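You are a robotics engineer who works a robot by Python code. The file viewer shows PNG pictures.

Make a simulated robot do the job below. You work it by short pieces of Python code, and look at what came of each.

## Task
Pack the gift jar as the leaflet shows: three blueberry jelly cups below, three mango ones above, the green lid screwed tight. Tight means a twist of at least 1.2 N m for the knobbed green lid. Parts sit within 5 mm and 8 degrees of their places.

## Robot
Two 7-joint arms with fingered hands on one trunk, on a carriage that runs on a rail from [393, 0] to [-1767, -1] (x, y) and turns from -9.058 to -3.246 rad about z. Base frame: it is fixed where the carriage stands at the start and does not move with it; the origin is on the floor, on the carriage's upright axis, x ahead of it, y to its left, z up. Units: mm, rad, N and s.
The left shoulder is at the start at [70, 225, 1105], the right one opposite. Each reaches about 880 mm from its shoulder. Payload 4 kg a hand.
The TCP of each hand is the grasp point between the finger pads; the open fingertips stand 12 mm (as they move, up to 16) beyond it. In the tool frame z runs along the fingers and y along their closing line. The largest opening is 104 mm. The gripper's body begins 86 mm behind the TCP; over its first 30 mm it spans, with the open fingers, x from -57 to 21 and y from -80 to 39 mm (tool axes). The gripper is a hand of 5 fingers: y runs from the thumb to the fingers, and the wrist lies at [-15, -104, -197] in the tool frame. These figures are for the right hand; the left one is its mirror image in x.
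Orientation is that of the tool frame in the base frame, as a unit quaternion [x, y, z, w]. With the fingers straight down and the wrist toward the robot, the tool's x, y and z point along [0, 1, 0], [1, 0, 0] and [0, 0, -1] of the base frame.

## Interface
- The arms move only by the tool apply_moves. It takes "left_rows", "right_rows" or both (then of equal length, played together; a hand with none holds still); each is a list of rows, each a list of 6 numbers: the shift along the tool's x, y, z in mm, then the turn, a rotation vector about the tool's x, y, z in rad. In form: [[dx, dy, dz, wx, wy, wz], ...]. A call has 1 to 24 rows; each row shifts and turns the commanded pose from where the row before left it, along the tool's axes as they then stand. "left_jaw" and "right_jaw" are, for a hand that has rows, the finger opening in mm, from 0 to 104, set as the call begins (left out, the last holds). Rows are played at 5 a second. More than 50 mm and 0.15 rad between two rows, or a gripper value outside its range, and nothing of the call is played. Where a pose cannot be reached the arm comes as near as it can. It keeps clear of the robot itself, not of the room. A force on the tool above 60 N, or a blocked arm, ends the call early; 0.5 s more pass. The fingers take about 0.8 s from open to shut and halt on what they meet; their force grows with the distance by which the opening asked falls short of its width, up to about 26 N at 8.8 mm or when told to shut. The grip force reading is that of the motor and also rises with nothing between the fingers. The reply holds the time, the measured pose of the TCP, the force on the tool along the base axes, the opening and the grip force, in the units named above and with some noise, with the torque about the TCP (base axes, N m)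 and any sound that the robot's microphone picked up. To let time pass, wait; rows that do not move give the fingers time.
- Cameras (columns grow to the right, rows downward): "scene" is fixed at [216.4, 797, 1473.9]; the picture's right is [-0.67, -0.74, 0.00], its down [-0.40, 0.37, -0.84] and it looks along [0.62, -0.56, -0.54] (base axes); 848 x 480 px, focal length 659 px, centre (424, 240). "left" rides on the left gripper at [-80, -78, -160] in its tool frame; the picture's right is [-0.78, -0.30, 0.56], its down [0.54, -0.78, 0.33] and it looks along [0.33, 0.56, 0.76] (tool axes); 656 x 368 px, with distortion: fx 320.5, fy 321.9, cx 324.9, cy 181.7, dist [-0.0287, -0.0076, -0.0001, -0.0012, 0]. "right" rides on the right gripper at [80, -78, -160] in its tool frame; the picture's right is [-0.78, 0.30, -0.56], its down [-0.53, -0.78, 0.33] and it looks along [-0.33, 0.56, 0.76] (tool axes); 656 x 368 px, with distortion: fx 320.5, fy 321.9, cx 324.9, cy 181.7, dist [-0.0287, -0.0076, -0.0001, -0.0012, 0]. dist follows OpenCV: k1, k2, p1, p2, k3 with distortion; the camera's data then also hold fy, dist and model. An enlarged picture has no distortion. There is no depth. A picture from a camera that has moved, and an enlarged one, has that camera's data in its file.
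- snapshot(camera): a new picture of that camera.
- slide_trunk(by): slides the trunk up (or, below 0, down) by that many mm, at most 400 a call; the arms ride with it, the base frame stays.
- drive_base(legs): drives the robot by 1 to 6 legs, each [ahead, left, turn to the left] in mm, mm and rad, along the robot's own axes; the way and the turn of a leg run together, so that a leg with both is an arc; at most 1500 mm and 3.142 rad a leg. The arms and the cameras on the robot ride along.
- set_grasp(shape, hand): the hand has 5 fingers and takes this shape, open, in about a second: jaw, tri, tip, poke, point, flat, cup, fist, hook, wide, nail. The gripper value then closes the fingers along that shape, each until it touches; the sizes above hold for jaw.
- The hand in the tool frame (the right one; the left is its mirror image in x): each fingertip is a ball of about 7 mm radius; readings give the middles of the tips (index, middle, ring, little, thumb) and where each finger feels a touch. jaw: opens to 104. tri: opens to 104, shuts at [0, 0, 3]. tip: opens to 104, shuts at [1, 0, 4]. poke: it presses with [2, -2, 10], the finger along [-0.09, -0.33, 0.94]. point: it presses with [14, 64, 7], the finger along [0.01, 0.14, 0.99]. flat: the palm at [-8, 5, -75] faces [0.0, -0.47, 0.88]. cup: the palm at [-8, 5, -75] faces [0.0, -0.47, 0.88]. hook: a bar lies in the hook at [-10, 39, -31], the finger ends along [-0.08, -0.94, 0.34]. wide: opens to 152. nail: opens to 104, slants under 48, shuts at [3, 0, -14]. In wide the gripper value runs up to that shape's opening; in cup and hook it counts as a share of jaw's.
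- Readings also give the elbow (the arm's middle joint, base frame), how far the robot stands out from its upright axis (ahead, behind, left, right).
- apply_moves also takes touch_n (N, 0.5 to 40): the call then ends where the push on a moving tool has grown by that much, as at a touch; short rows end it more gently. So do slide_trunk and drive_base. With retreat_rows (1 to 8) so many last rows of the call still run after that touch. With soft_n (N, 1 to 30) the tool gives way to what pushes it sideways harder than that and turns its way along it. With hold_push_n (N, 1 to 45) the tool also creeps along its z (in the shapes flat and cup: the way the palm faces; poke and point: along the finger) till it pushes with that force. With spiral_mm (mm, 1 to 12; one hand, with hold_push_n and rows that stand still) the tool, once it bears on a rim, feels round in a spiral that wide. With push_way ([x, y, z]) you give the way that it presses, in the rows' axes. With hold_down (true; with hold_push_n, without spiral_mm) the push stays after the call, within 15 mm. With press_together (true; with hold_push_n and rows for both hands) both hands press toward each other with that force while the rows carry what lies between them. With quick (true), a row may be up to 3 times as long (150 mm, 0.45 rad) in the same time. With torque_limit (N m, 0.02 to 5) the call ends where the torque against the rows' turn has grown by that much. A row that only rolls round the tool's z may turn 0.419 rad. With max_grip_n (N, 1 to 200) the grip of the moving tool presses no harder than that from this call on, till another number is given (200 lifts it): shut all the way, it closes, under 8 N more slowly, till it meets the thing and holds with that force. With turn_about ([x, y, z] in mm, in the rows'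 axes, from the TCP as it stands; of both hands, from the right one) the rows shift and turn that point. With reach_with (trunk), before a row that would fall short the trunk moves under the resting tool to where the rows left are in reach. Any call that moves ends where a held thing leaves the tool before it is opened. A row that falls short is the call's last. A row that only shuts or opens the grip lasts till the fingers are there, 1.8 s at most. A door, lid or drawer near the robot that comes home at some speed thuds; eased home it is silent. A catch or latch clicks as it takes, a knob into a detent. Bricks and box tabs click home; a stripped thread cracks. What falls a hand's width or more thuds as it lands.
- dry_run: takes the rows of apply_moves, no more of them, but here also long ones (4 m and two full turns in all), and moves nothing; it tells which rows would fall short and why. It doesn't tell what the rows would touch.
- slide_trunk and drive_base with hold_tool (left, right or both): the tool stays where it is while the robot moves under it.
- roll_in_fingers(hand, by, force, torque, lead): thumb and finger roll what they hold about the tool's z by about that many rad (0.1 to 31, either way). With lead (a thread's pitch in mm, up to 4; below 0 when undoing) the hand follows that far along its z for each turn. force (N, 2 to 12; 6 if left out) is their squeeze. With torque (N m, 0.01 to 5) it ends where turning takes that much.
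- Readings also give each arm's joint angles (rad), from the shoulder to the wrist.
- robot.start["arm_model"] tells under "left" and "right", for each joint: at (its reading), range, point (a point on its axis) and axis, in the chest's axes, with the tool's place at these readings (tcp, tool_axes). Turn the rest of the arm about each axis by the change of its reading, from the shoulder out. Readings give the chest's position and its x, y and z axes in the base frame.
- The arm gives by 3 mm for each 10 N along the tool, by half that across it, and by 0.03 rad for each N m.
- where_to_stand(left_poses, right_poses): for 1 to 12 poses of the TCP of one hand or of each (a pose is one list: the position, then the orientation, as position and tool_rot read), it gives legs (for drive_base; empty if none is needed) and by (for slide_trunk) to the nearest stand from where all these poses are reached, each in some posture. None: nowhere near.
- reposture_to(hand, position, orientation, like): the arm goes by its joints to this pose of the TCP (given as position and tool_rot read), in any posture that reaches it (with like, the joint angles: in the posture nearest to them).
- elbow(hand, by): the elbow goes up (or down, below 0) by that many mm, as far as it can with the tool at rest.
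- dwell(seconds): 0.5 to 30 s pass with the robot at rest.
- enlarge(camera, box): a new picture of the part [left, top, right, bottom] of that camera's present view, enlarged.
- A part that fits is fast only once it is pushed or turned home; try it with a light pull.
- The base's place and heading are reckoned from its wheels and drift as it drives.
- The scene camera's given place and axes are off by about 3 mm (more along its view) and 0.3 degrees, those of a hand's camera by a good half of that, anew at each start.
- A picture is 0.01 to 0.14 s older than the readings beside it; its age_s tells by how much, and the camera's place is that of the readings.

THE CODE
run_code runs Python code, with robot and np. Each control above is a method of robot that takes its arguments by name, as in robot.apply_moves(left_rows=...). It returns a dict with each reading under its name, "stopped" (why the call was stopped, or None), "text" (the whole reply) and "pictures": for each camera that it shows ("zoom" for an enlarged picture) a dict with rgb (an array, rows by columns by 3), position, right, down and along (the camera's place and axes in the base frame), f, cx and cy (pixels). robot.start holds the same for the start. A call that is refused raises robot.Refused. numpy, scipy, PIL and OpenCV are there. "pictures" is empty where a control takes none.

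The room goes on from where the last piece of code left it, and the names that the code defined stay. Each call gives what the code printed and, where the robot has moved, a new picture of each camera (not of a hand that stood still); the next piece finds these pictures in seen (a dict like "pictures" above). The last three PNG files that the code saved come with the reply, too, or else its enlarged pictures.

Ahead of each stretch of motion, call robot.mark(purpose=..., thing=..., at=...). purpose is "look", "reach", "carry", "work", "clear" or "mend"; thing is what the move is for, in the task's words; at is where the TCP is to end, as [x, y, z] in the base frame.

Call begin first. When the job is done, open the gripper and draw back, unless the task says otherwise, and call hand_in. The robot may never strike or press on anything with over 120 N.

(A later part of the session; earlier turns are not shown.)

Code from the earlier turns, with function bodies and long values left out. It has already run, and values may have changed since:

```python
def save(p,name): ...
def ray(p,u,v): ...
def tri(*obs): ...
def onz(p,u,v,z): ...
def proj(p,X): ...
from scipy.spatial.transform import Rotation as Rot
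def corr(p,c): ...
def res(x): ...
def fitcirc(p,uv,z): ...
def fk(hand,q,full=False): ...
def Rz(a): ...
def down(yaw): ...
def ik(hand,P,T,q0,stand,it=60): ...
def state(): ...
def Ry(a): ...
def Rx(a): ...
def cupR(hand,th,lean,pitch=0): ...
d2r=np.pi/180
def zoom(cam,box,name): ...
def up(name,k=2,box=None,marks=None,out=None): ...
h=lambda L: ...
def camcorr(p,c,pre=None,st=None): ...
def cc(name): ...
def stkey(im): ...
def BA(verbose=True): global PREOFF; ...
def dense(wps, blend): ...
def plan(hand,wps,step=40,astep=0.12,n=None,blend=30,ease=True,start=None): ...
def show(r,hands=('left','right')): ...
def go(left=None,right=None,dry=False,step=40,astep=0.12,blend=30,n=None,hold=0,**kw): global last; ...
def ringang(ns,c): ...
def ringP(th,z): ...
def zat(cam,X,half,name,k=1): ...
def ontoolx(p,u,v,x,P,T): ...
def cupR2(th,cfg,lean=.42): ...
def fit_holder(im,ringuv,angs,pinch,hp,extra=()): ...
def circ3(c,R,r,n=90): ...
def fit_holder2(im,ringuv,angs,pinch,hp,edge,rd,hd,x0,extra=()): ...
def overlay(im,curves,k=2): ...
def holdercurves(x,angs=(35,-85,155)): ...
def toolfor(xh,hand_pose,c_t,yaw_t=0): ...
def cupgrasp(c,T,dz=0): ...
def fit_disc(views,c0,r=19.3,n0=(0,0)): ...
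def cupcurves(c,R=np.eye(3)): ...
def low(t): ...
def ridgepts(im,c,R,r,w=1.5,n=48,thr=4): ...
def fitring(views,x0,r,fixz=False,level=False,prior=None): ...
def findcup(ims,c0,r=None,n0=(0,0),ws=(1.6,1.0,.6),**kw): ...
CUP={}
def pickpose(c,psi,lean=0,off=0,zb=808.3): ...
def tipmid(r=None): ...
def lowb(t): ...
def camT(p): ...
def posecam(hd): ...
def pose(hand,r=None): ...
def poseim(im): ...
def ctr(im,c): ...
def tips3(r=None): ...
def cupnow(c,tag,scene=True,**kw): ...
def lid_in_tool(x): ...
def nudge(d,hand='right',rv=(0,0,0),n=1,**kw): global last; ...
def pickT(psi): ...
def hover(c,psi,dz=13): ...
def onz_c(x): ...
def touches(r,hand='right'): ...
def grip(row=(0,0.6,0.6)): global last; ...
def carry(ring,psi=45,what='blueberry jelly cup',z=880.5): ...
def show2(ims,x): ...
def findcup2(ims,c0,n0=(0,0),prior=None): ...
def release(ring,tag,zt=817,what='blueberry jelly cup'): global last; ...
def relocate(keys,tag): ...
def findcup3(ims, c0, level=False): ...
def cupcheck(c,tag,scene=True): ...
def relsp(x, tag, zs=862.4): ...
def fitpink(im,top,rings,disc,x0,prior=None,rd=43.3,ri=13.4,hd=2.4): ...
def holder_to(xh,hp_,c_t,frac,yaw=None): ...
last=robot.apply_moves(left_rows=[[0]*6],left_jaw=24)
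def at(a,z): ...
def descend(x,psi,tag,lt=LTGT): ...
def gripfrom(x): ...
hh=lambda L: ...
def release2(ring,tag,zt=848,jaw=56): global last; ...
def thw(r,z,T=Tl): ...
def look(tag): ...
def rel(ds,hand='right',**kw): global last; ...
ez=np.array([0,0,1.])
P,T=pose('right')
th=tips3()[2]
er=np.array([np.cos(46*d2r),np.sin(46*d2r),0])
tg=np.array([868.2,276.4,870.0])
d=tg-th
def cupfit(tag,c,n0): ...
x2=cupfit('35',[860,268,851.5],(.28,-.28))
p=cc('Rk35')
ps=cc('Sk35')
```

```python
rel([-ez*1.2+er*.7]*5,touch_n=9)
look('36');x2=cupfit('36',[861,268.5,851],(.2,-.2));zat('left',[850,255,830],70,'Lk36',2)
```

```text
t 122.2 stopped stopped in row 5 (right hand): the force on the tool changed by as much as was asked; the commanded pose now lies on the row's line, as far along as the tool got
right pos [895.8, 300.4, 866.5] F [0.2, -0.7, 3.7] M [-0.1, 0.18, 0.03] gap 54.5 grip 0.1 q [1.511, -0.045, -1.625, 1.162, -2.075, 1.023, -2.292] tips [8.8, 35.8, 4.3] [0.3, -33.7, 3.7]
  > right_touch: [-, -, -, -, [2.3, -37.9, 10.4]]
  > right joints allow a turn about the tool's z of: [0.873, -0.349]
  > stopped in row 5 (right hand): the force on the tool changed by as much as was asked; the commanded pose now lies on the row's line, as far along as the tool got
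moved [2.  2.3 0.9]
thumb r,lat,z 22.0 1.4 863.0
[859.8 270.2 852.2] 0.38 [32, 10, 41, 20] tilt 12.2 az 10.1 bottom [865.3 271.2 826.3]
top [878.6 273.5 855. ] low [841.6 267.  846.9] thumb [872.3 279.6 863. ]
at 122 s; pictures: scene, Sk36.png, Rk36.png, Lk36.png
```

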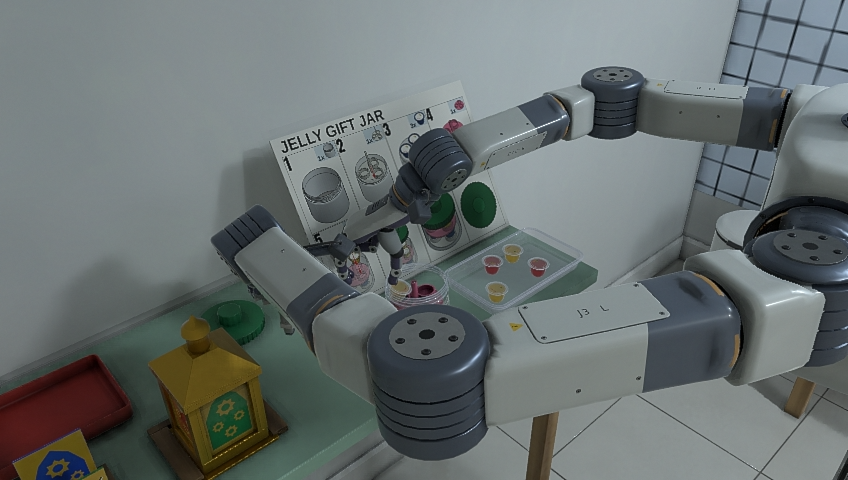

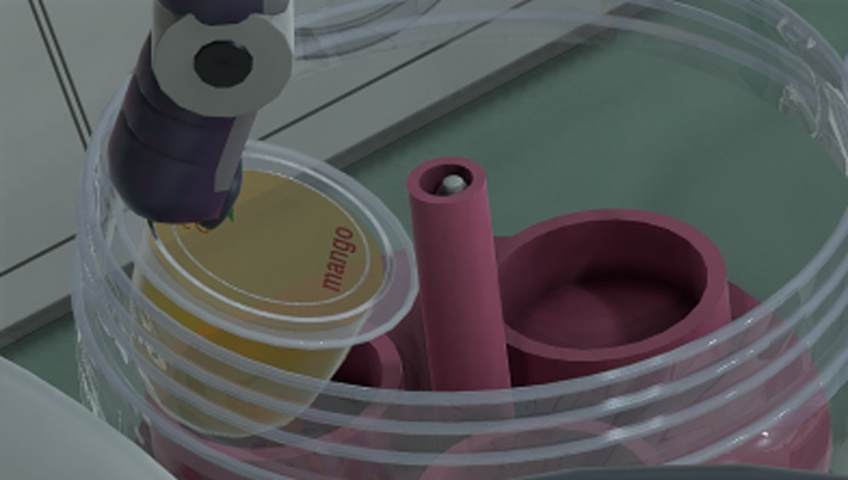

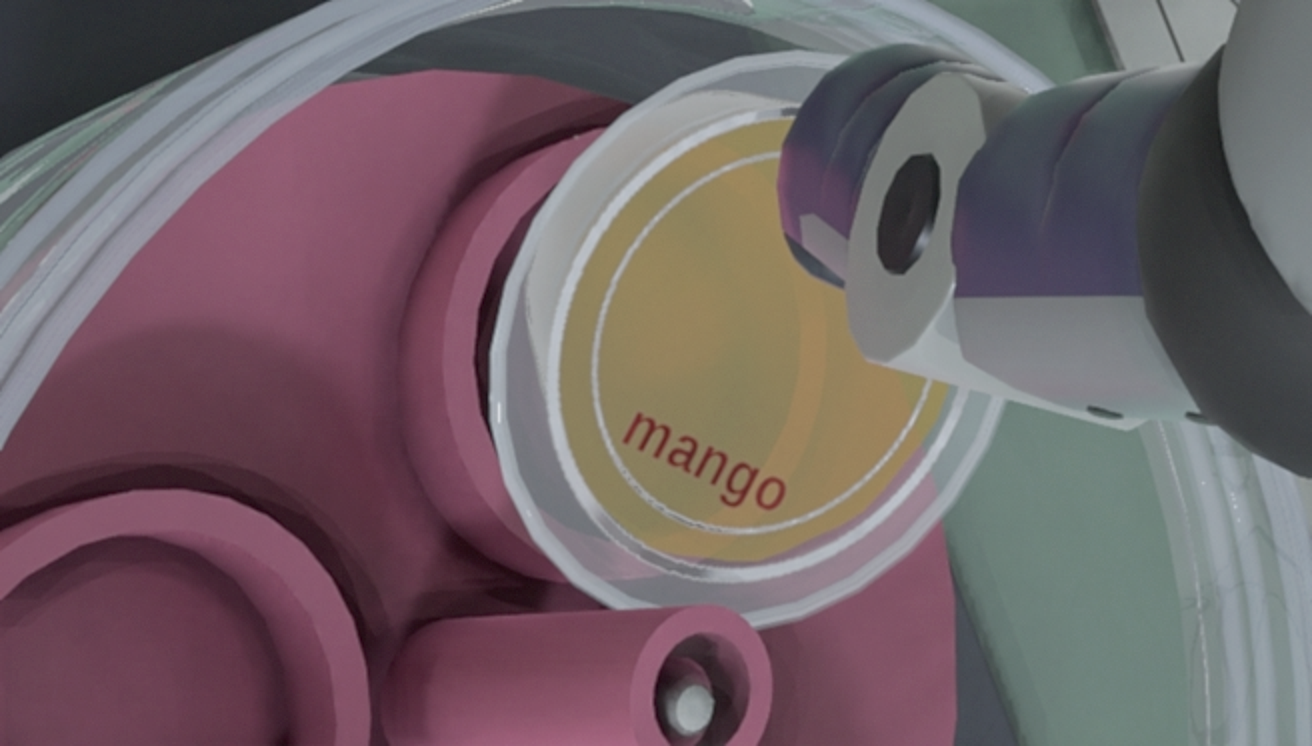

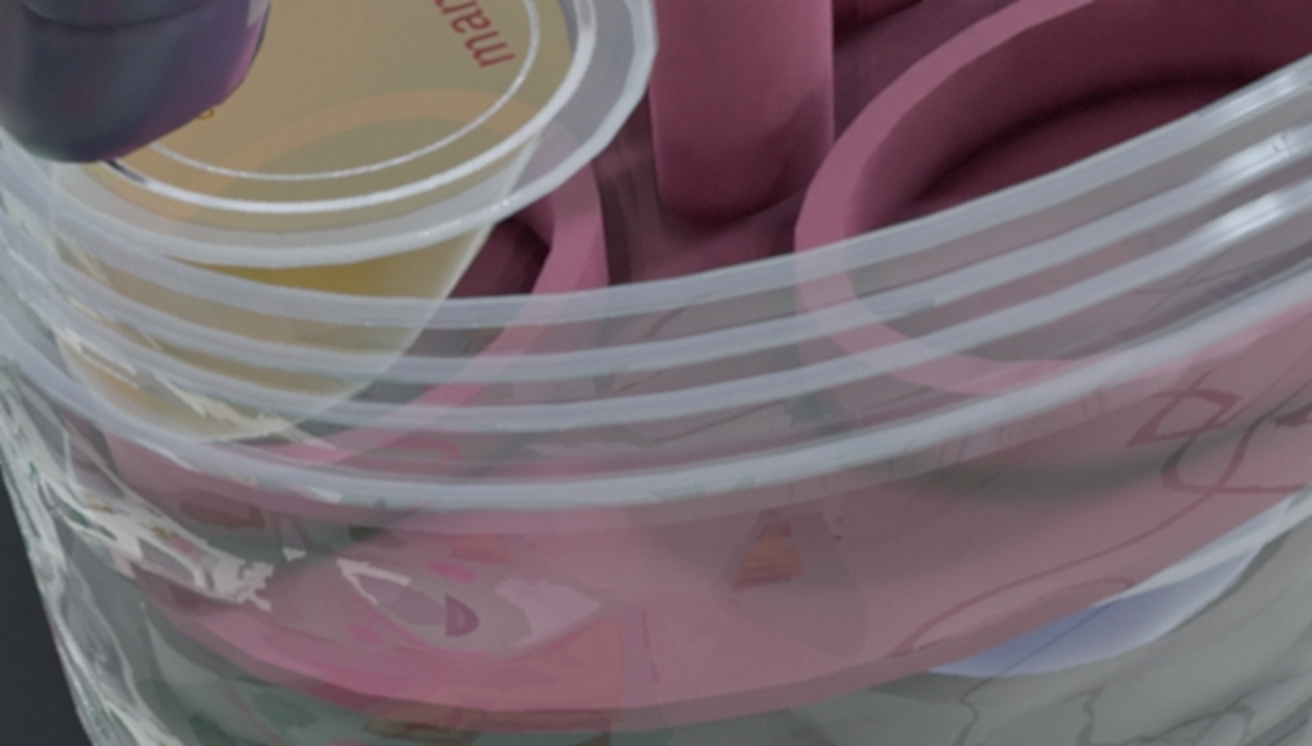

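```python
vs=[('Rk36',np.array([(489,400),(505,295),(545,200),(610,120),(690,72),(760,53),(830,53),(1005,410),(940,525),(850,595),(770,627),(620,610),(540,545)],float)/2),
    ('Sk36',np.array([(130,250),(175,300),(250,335),(325,350),(385,335),(417,290),(405,235),(365,185),(305,150),(255,140)],float))]
xx,RR_,e=fit_disc(vs,[863,270,850],19.2,(0.2,-0.2));print(xx[:3].round(1),(xx[3:]/d2r).round(1),e)
x2=cupfit('36',xx[:3]+1.3*RR_[:,2],xx[3:])
ps=cc('Sk36');print('tube',tri((cc('Rk36'),700/2,686/2),(ps,447,180)),onz(ps,447,180,861.8))
zat('scene',[845,256,850],45,'Sj36');zat('left',[845,256,815],110,'Lj36',2);show2(['Rk36','Sk36'],x2)
```

```text
[863.2 270.9 852.1] [ 12.3 -14. ] 0.32893333918925444
[863.  270.8 852.9] 0.21 [36, 32, 38, 31] tilt 16.6 az 43.5 bottom [868.5 276.  827.5]
top [876.7 283.6 857.1] low [849.8 258.5 846.1] thumb [872.3 279.6 863. ]
tube (array([845.7, 257.6, 864. ]), [0.1, 0.1]) [847.8963 255.5133 861.8   ]
at 122 s; pictures: Sj36.png, Lj36.png, ov.png
```

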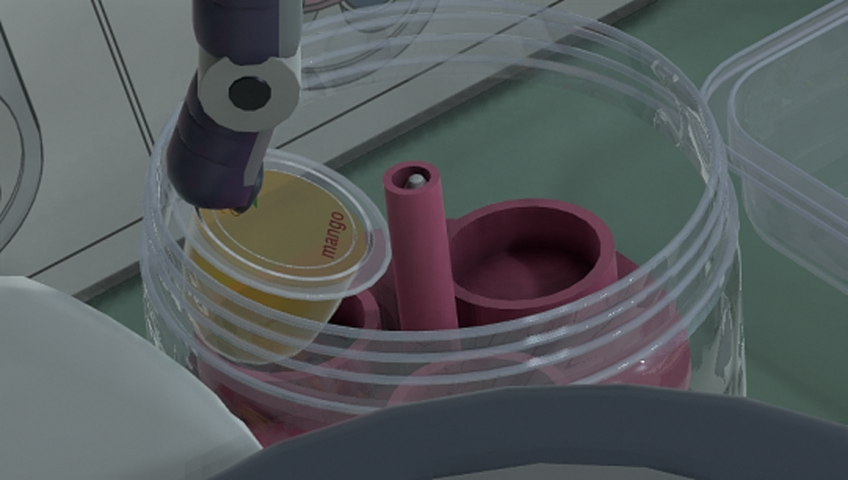

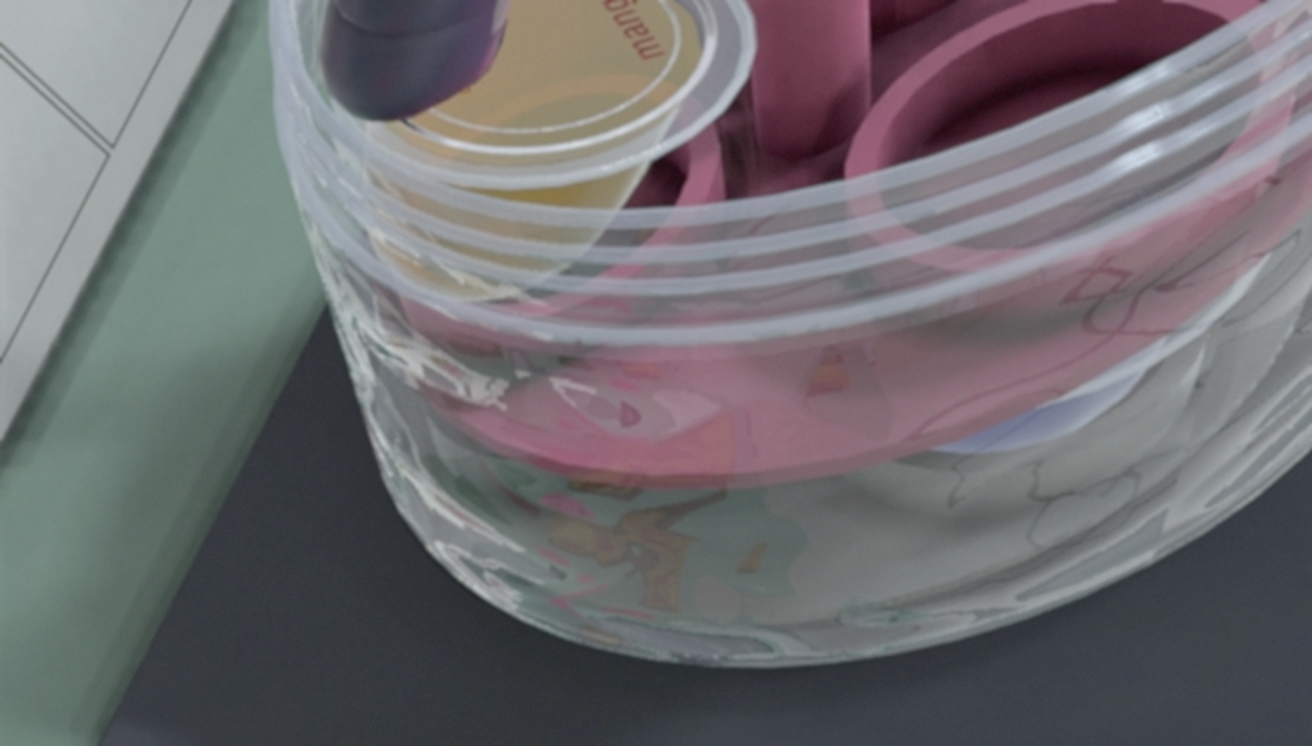

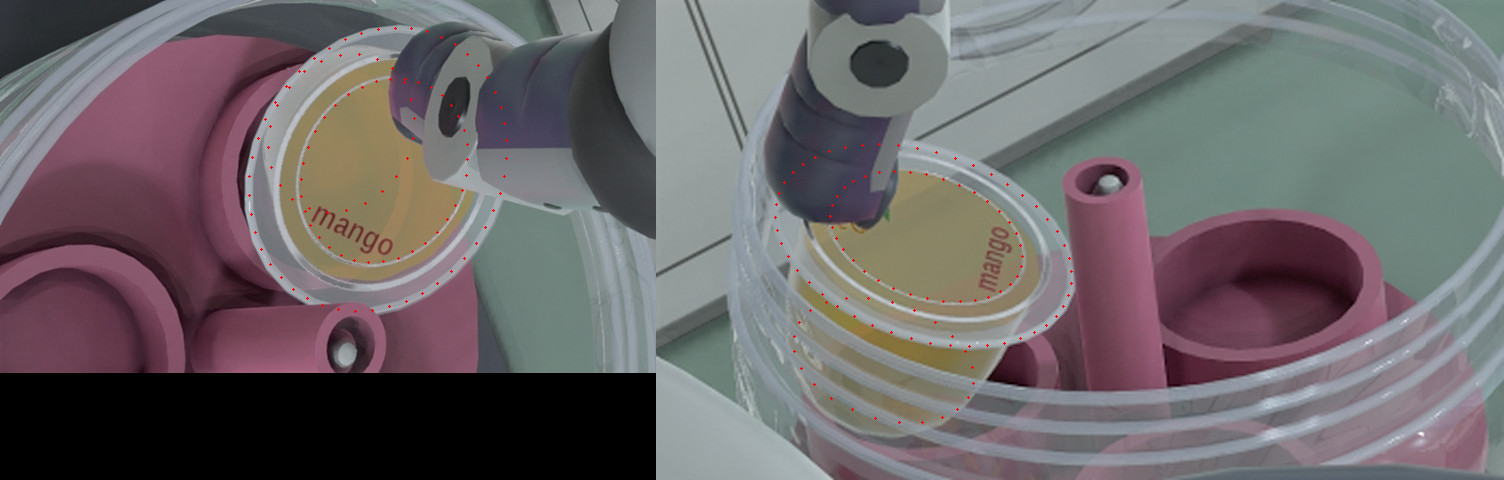

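```python
P,T=pose('right');robot.mark(purpose='mend',thing='mango jelly cup',at=(P-er*3-ez*5).round(1).tolist())
rel([-er*2,-er*1.8-ez*.5,-ez*1.5,-ez*1.5,-ez*1.5+er*.3,-ez*1.2+er*.3],touch_n=10)
look('37');x2=cupfit('37',[861,268.5,851],(.18,-.18));zat('left',[850,255,830],70,'Lk37',2)
```

```text
t 124.1 stopped None
right pos [893.8, 300.6, 864.5] F [-1.5, 0.1, 9.7] M [-0.27, 0.32, -0.01] gap 56.2 grip 0.1 q [1.506, -0.042, -1.628, 1.173, -2.08, 1.021, -2.281] tips [8.8, 35.8, 4.3] [-0.1, -37.1, 3.0]
  > right_touch: [-, -, -, -, [1.5, -39.3, 11.4]]
  > right joints allow a turn about the tool's z of: [0.873, -0.349]
moved [-3.7 -0.  -2.5]
thumb r,lat,z 15.8 4.0 861.3
[859.1 270.1 853.5] 0.3 [30, 25, 34, 13] tilt 20.2 az 29.0 bottom [867.1 274.5 828.6]
top [875.3 279.  858.9] low [843.8 261.5 845.7] thumb [866.1 277.1 861.3]
at 125 s; pictures: scene, right, Sk37.png, Rk37.png, Lk37.png
```

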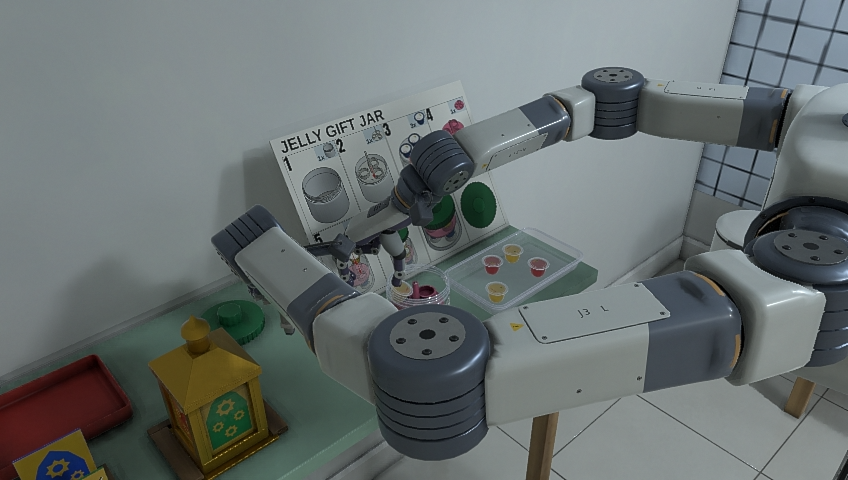

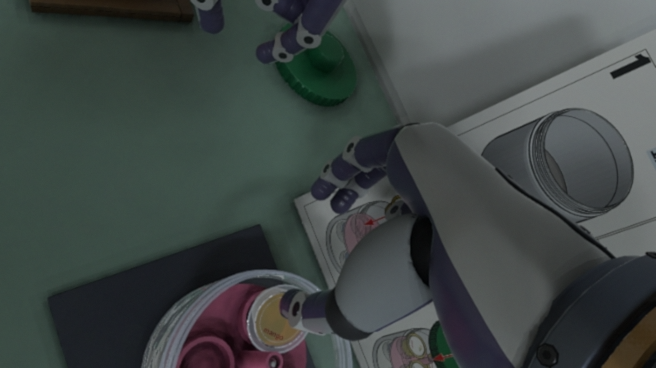

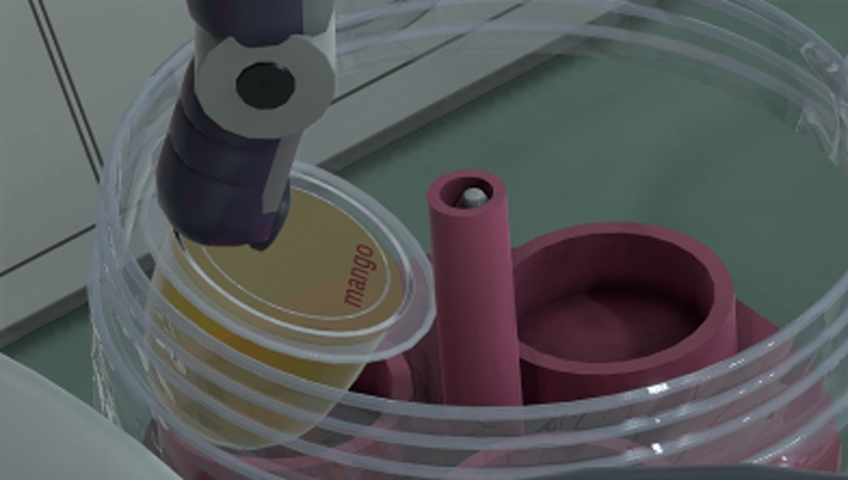

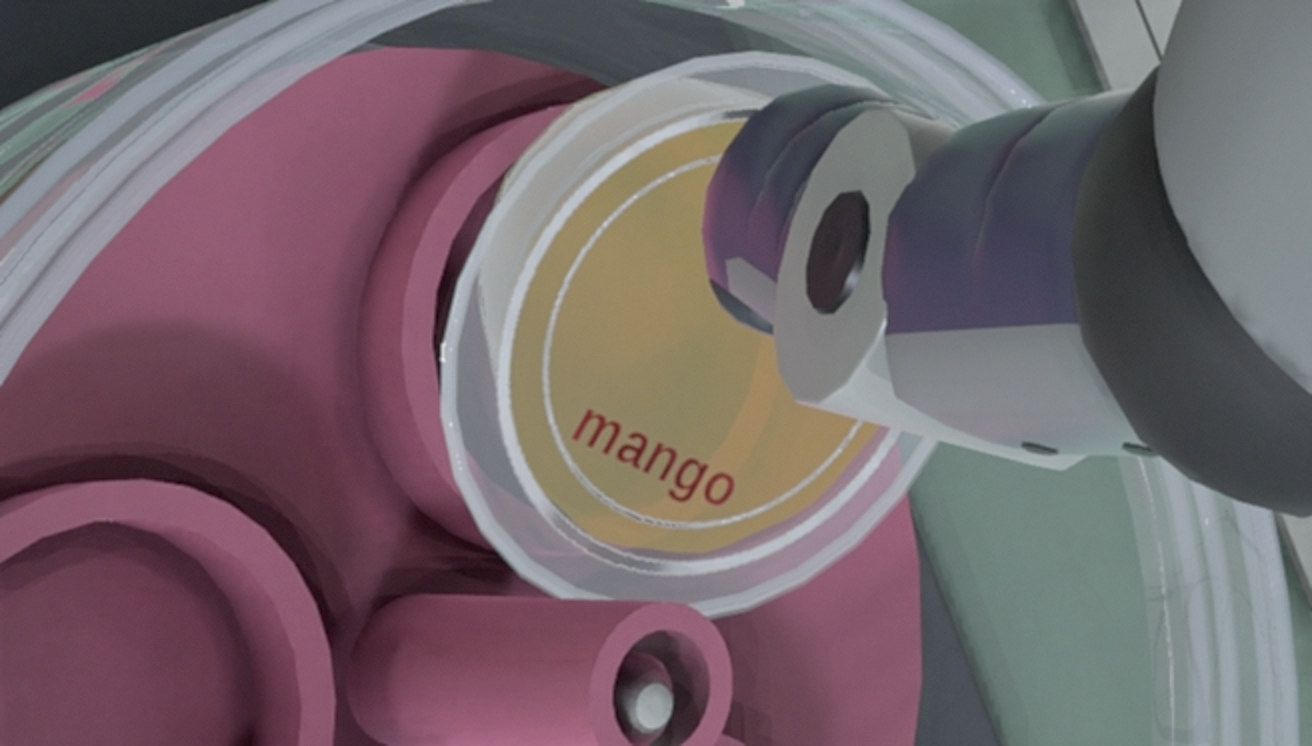

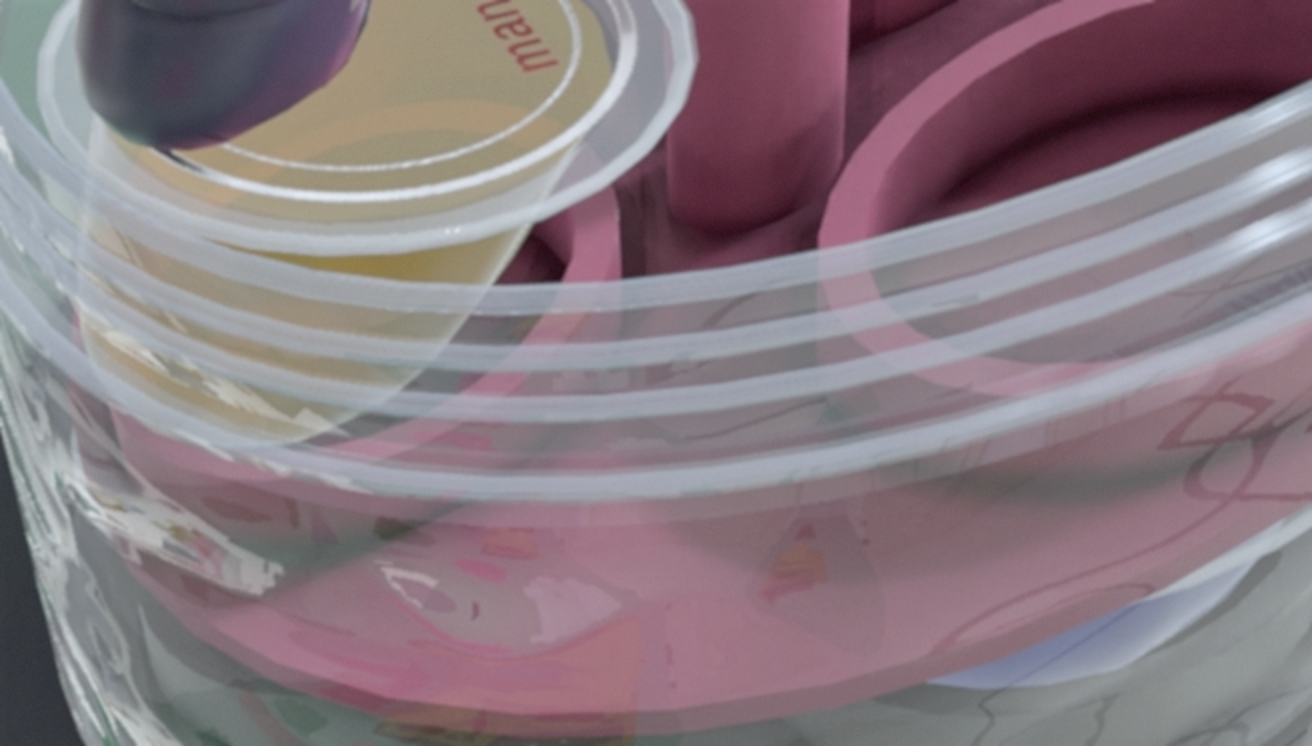

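```python
vs=[('Rk37',np.array([(440,380),(452,285),(490,205),(550,130),(630,80),(700,56),(770,51),(840,70),(935,445),(880,520),(800,580),(720,614),(560,597),(475,520)],float)/2),
    ('Sk37',np.array([(145,235),(170,290),(230,335),(300,358),(360,360),(420,335),(437,300),(425,250),(385,200),(330,170)],float))]
xx,RR_,e=fit_disc(vs,[861,269,850],19.2,(0.25,-0.25));print(xx[:3].round(1),(xx[3:]/d2r).round(1),e)
x2=cupfit('37',xx[:3]+1.3*RR_[:,2],xx[3:])
ps=cc('Sk37');p=cc('Rk37');print('tube',tri((p,661/2,683/2),(ps,467,194)))
print('a',fitcirc(p,hh([(560,106),(490,133),(440,180),(410,250),(402,330),(413,400),(435,445)]),830.5))
print('b',fitcirc(p,hh([(10,505),(70,483),(140,479),(220,500),(290,560),(325,640),(333,720)]),830.5))
print('c',fitcirc(ps,[(615,222),(680,235),(722,265),(736,300),(710,347),(630,376),(555,363),(522,340),(530,243)],830.5))
zat('scene',CUP['m1']-[0,0,10],18,'Sm1');up('Sm1',1);up('Sc27',2)
```

```text
[859.3 271.2 852.4] [ 14.9 -15.2] 0.6030166926719362
[858.8 270.8 853.5] 0.3 [34, 38, 33, 37] tilt 22.3 az 48.3 bottom [865.5 278.3 828.9]
top [871.  284.4 859.5] low [847.3 258.  845. ] thumb [866.1 277.1 861.3]
tube (array([842.6, 257.4, 863.6]), [0.3, 0.3])
a (array([859.5, 273.8]), np.float64(14.0), np.float64(0.25))
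b (array([818.3, 263.9]), np.float64(16.4), np.float64(0.07))
c (array([847.5, 228.5]), np.float64(15.2), np.float64(0.83))
at 125 s; pictures: Sm1.png, Sc27.png
```

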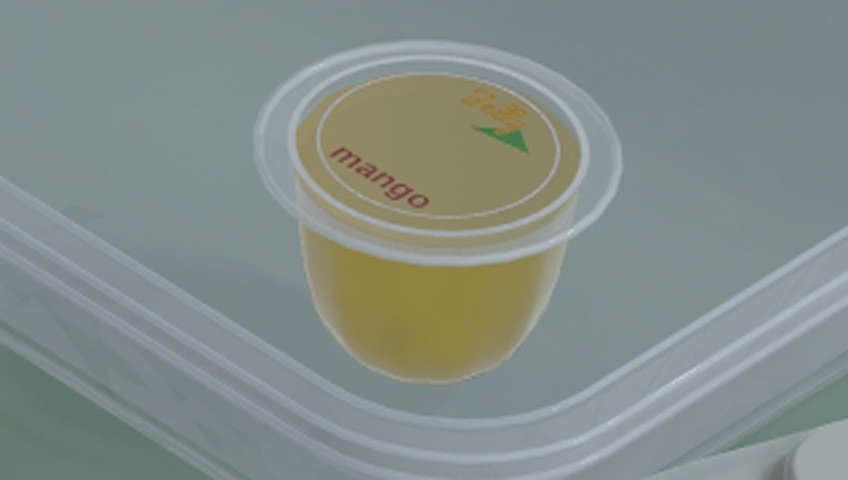

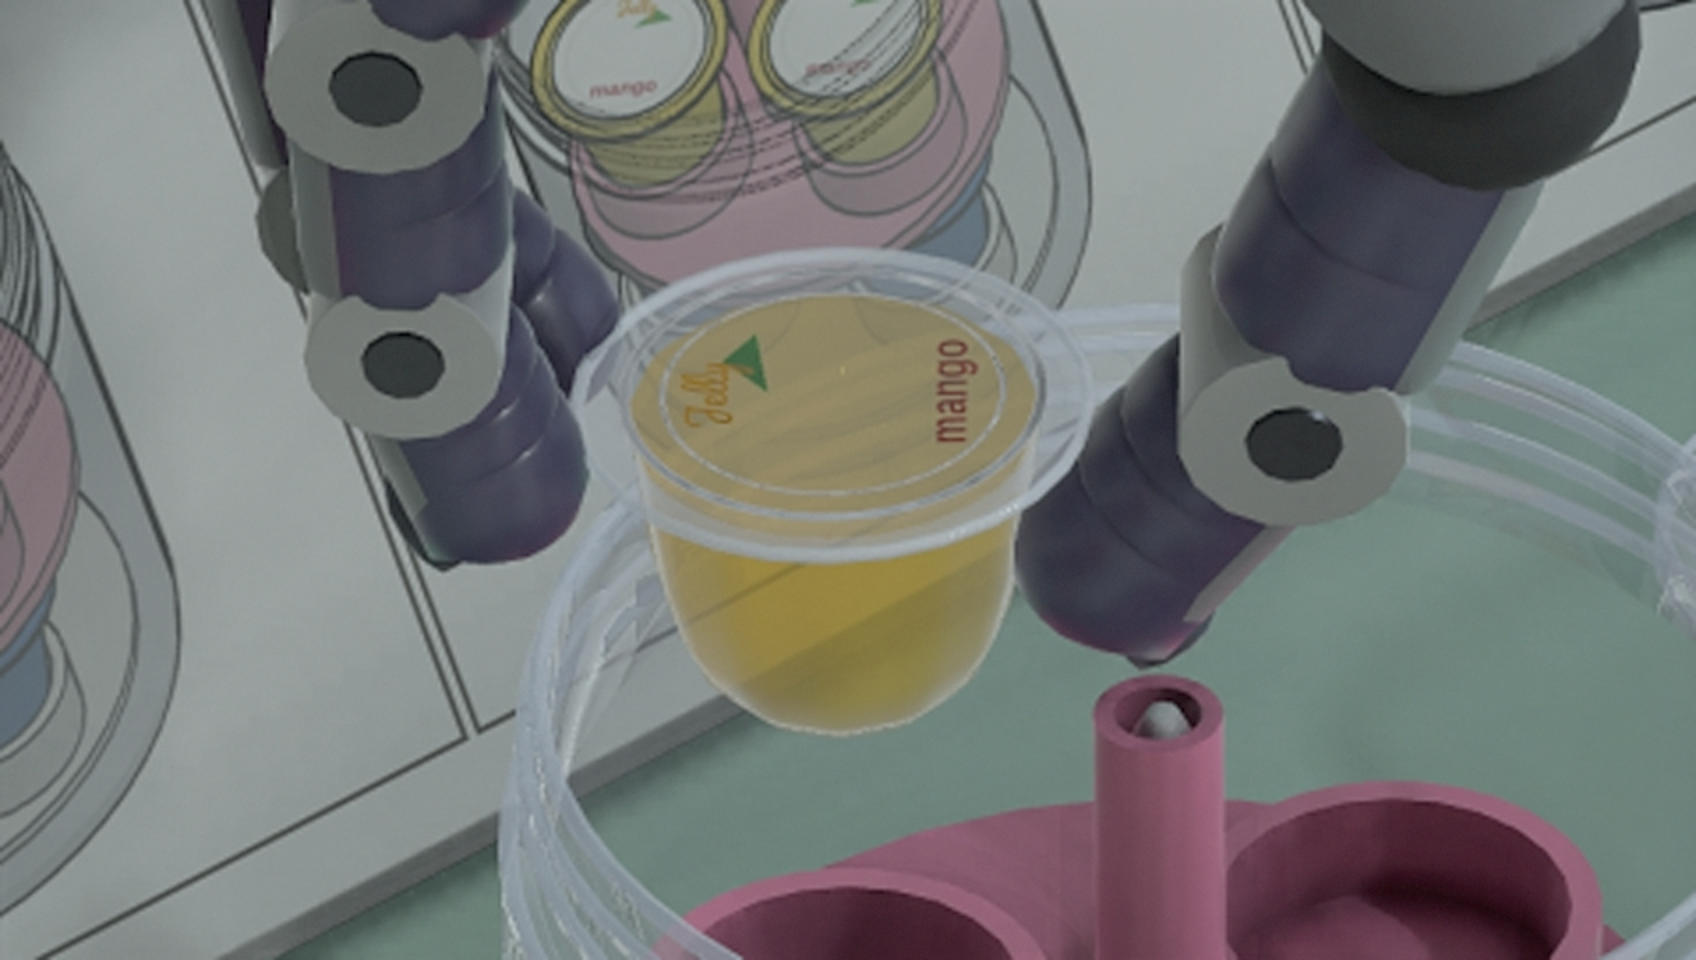

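```python
er=np.array([np.cos(46*d2r),np.sin(46*d2r),0]);et=np.array([-er[1],er[0],0])
TH=np.array([0.3,-35.8,3.3]);P,T=pose('right');th=P+T@TH;print(th)
Tv=Rot.from_rotvec(et*18*d2r).as_matrix()@T
print('fingers z',(Tv@(np.array([8.8,35.8,4.3])-TH))[2])
tg=np.array([867.8,279.0,871.5])
W=[(th+[0,0,7]-T@TH,T),(tg-Tv@TH,Tv)]
go(right=W,n=6,blend=3,dry=True)
```

```text
[866.7867 278.2712 860.9889]
fingers z -22.881359506573947
6 every row is in reach
right fingertips at the last pose, as now bent (base frame): [[914.0, 329.0, 843.0], [926.0, 316.0, 843.0], [920.0, 289.0, 913.0], [928.0, 281.0, 919.0], [869.0, 276.0, 865.0]]
at 125 s; pictures: scene
```

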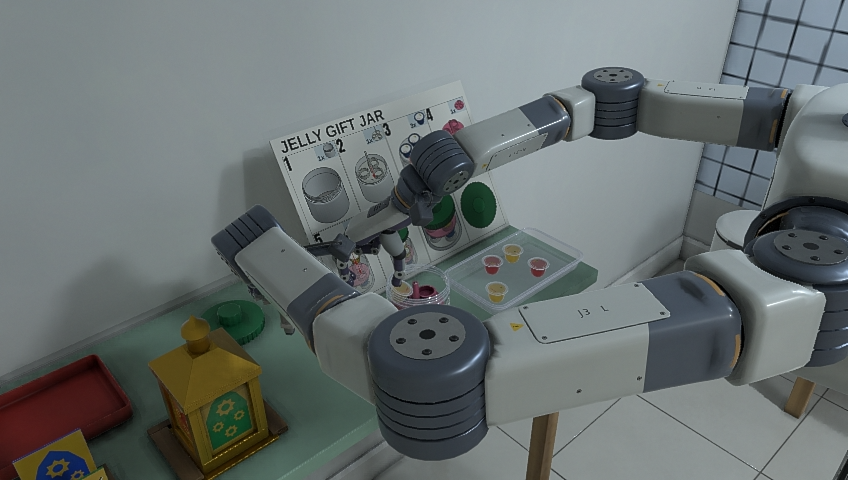

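```python
W=[(th+[0,0,12]-T@TH,T),(tg+[-.7,2,6]-Tv@TH,Tv)]
robot.mark(purpose='mend',thing='mango jelly cup',at=(tg-Tv@TH).round(1).tolist())
go(right=W,n=6,blend=3)
look('38');x2=cupfit('38',[859.5,269,852],(.27,-.27))
```

```text
t 126.7 stopped None
right pos [894.0, 302.1, 862.5] F [-0.2, -0.4, 0.4] M [-0.01, 0.01, 0.02] gap 54.9 grip 0.0 q [1.52, -0.278, -1.566, 0.686, -1.785, 1.244, -2.667] tips [8.8, 35.8, 4.3] [-0.1, -36.4, 3.5]
  > right joints allow a turn about the tool's z of: [0.349, -0.175]
right miss [ 1.7 -2.1 -6.4] [ 0.002 -0.007  0.004]
thumb r,lat,z 18.3 2.9 870.9
[858.9 270.3 852.2] 0.33 [32, 15, 40, 11] tilt 25.2 az 28.3 bottom [868.8 275.6 828.3]
top [874.7 278.7 859.2] low [844.  262.4 842.9] thumb [868.6 278.1 870.9]
at 127 s; pictures: scene, right, Sk38.png, Rk38.png
```

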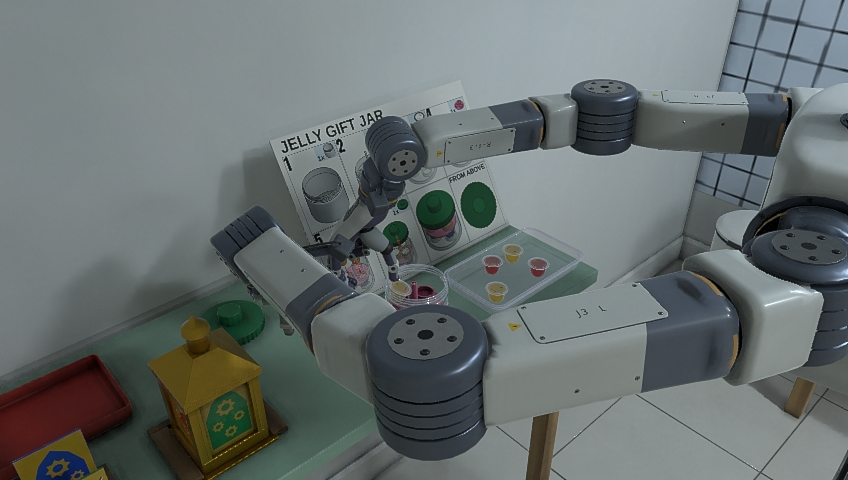

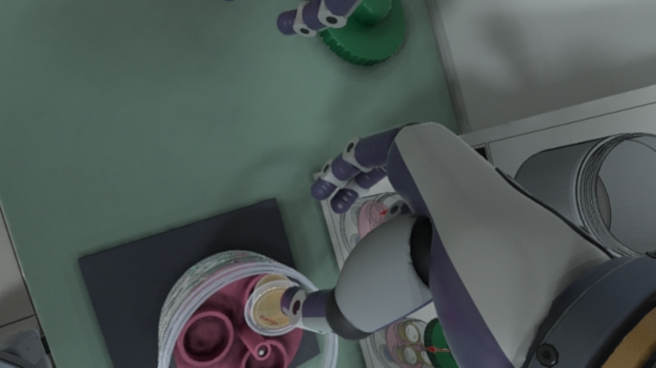

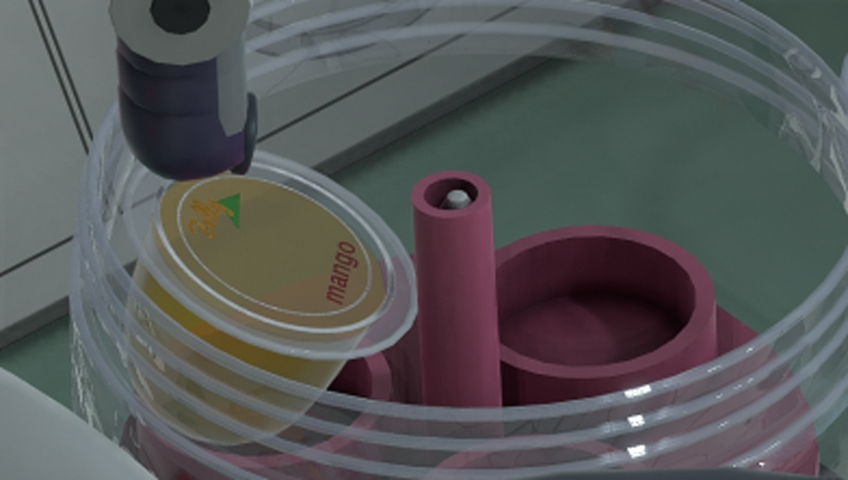

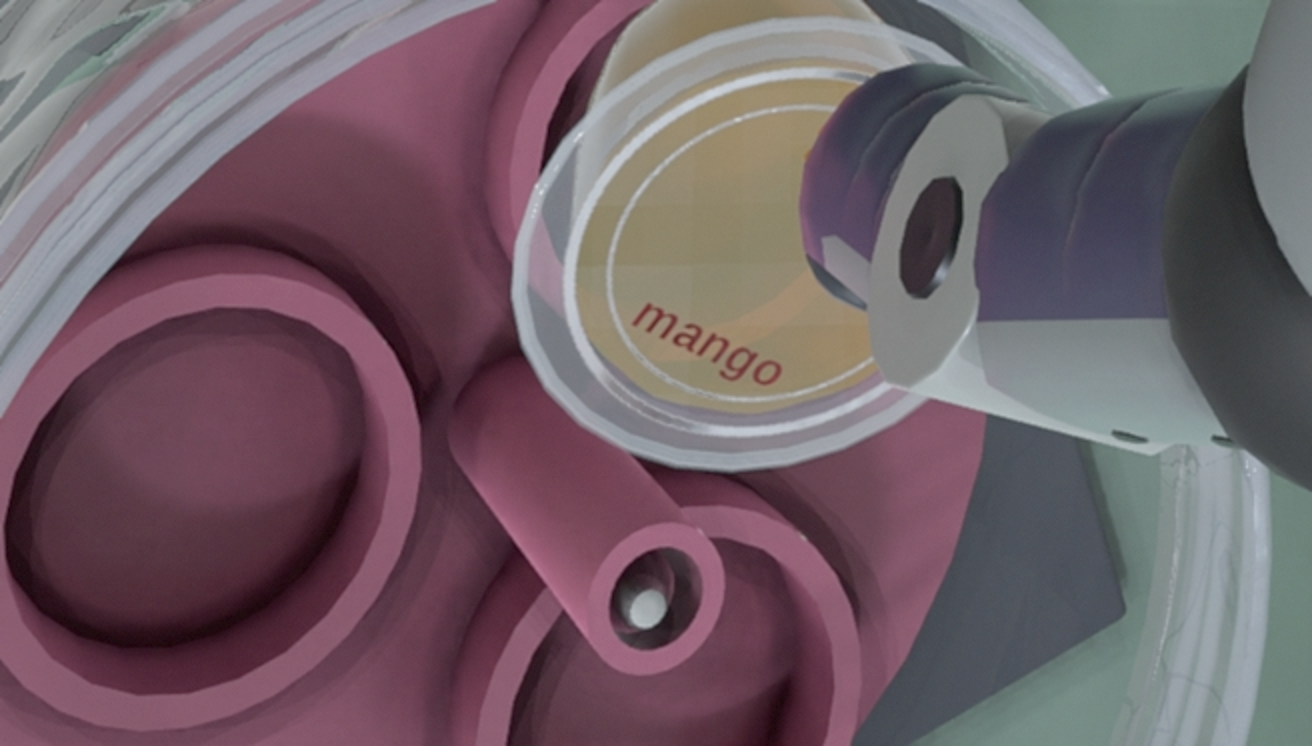

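```python
vs=[('Rk38',np.array([(512,280),(530,195),(575,125),(650,65),(730,30),(820,17),(900,25),(950,50),(920,405),(830,452),(740,471),(640,458),(560,408),(525,345)],float)/2),
    ('Sk38',np.array([(125,215),(145,270),(200,320),(270,350),(340,358),(395,340),(417,295),(400,240),(355,192),(300,162),(260,151)],float))]
xx,RR_,e=fit_disc(vs,[862,271,851],19.2,(0.27,-0.27));print(xx[:3].round(1),(xx[3:]/d2r).round(1),e)
x2=cupfit('38',xx[:3]+1.3*RR_[:,2],xx[3:])
ps=cc('Sk38');p=cc('Rk38');print('tube',tri((p,656/2,597/2),(ps,451,195)),onz(ps,451,195,861.8))
print('b',fitcirc(p,hh([(10,425),(80,330),(180,280),(260,274),(340,303),(400,370),(421,460),(390,570),(300,675),(170,730),(60,705)]),830.5))
print('c',fitcirc(p,hh([(720,505),(790,530),(840,590),(860,680),(480,700),(510,630)]),830.5))
print('thumb in scene',proj(ps,tips3()[2]),[onz(ps,176,122,z).round(1) for z in(869,871,873)])
zat('scene',[845,256,850],45,'Sj38',2)
```

```text
[863.  270.3 850.4] [ 15.4 -14.6] 0.645574403633398
[862.6 270.3 851.6] 0.26 [34, 35, 48, 40] tilt 22.1 az 48.8 bottom [869.2 277.8 827. ]
top [874.6 284.1 857.6] low [851.3 257.2 843.2] thumb [868.6 278.1 870.9]
tube (array([845.9, 256.5, 861.2]), [0.1, 0.1]) [845.2986 257.1546 861.8   ]
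b (array([821.8, 264.2]), np.float64(15.8), np.float64(0.54))
c (array([849. , 231.5]), np.float64(15.8), np.float64(0.14))
thumb in scene [[190.4348 118.5185]] [array([871.2, 278.3, 869. ]), array([869., 280., 871.]), array([866.9, 281.7, 873. ])]
at 127 s; pictures: Sj38.png
```

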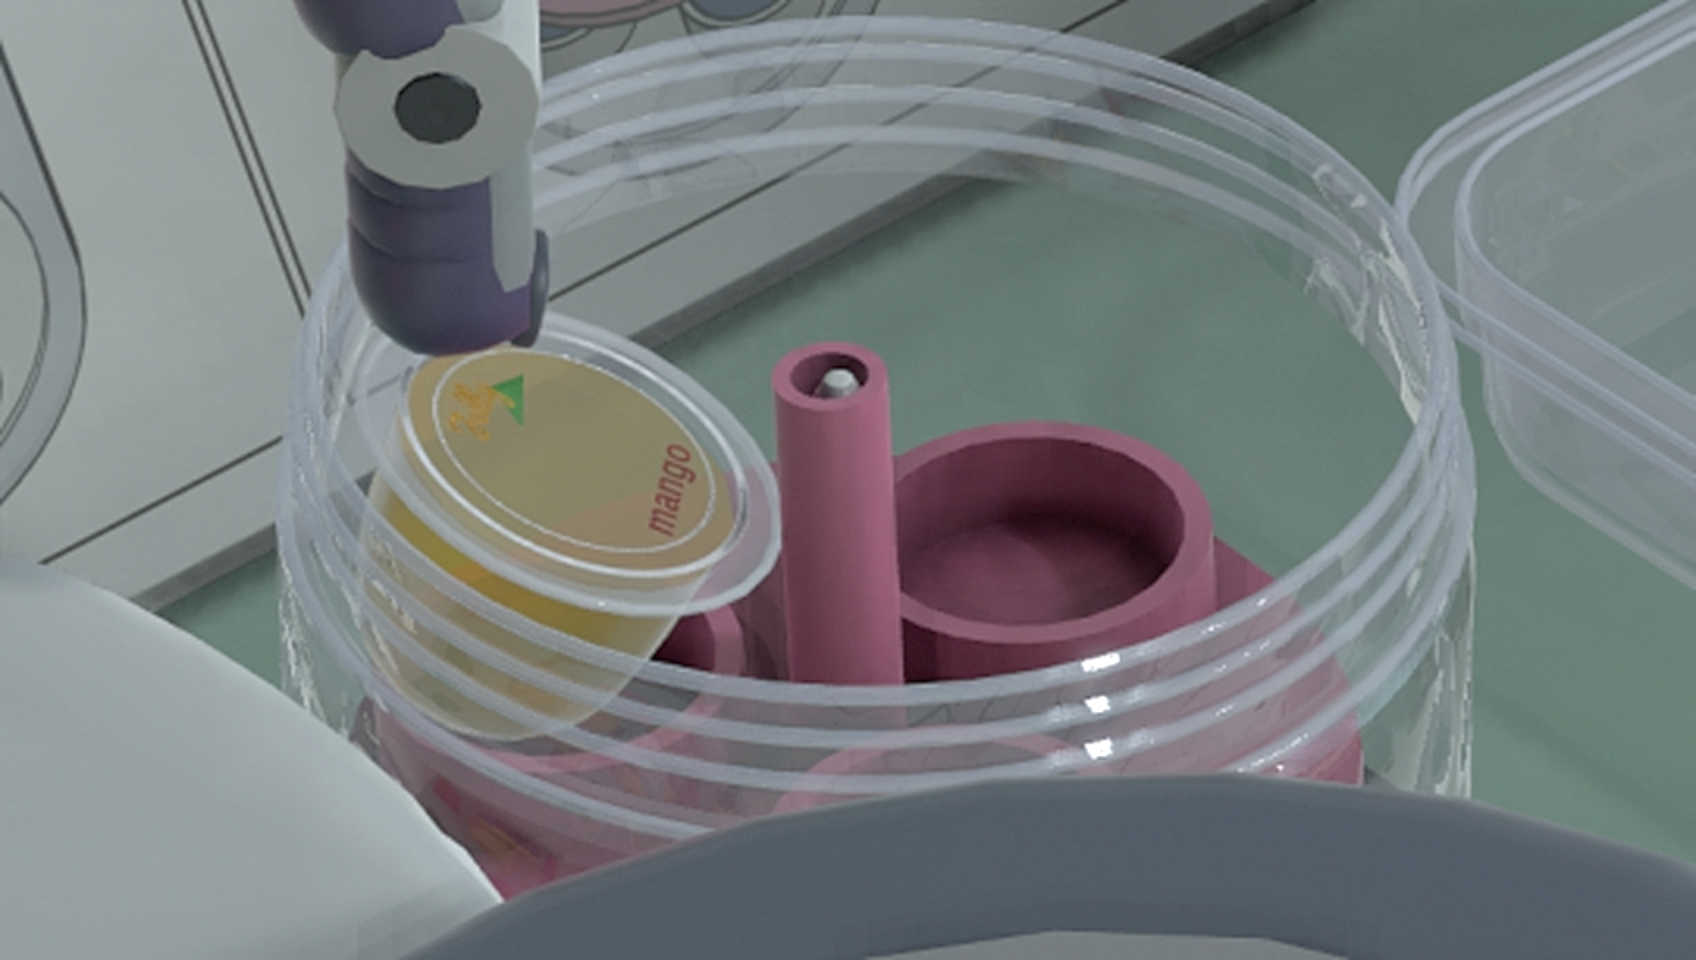

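```python
pj=cc('Sj38')
outer=hh([(560,75),(700,33),(860,17),(1020,29),(1200,92),(1330,165),(1420,260),(1452,370),(292,385),(305,315)])
inner=hh([(620,661),(740,682),(860,688),(1000,677),(1140,643),(1280,578),(1380,480),(1415,410),(480,610),(400,550),(335,460)])
for z in (863,864,865): print(z,fitcirc(pj,outer,z),fitcirc(pj,inner,z))
print('spindle',onz(pj,839/2,381/2,860),'tube',onz(pj,831/2,375/2,861.8))
```

```text
863 (array([844.9, 253.5]), np.float64(47.6), np.float64(1.33)) (array([845.6, 253.3]), np.float64(46.3), np.float64(0.65))
864 (array([843.9, 254.4]), np.float64(47.5), np.float64(1.32)) (array([844.6, 254.2]), np.float64(46.2), np.float64(0.65))
865 (array([842.9, 255.2]), np.float64(47.5), np.float64(1.32)) (array([843.5, 255.1]), np.float64(46.2), np.float64(0.64))
spindle [846.2482 255.4261 860.    ] tube [845.482  256.9557 861.8   ]
at 127 s; pictures: none, as the robot has not moved
```

```python
er=np.array([np.cos(46*d2r),np.sin(46*d2r),0]);P,T=pose('right')
robot.mark(purpose='mend',thing='mango jelly cup',at=(P+[3,2,-12]).round(1).tolist())
rel([np.array([1.7,.8,-1.5]),np.array([1.0,.4,-2.2]),-ez*2,-ez*1.6+er*.4,-ez*1.5+er*.4,-ez*1.5+er*.2,-ez*1.5,-ez*1.2],touch_n=6)
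look('39')
```

```text
t 128.6 stopped None
right pos [897.6, 305.0, 852.9] F [-0.3, -0.2, 5.2] M [-0.12, 0.12, 0.0] gap 56.4 grip 0.1 q [1.503, -0.302, -1.569, 0.627, -1.785, 1.225, -2.7] tips [8.8, 35.8, 4.3] [0.3, -37.2, 2.3]
  > right_touch: [-, -, -, -, [0.1, -33.9, 7.7]]
  > right joints allow a turn about the tool's z of: [0.175, -0.175]
moved [  3.5   1.9 -11.3]
thumb r,lat,z 21.7 2.2 861.0
at 129 s; pictures: scene, right, Sk39.png, Rk39.png
```

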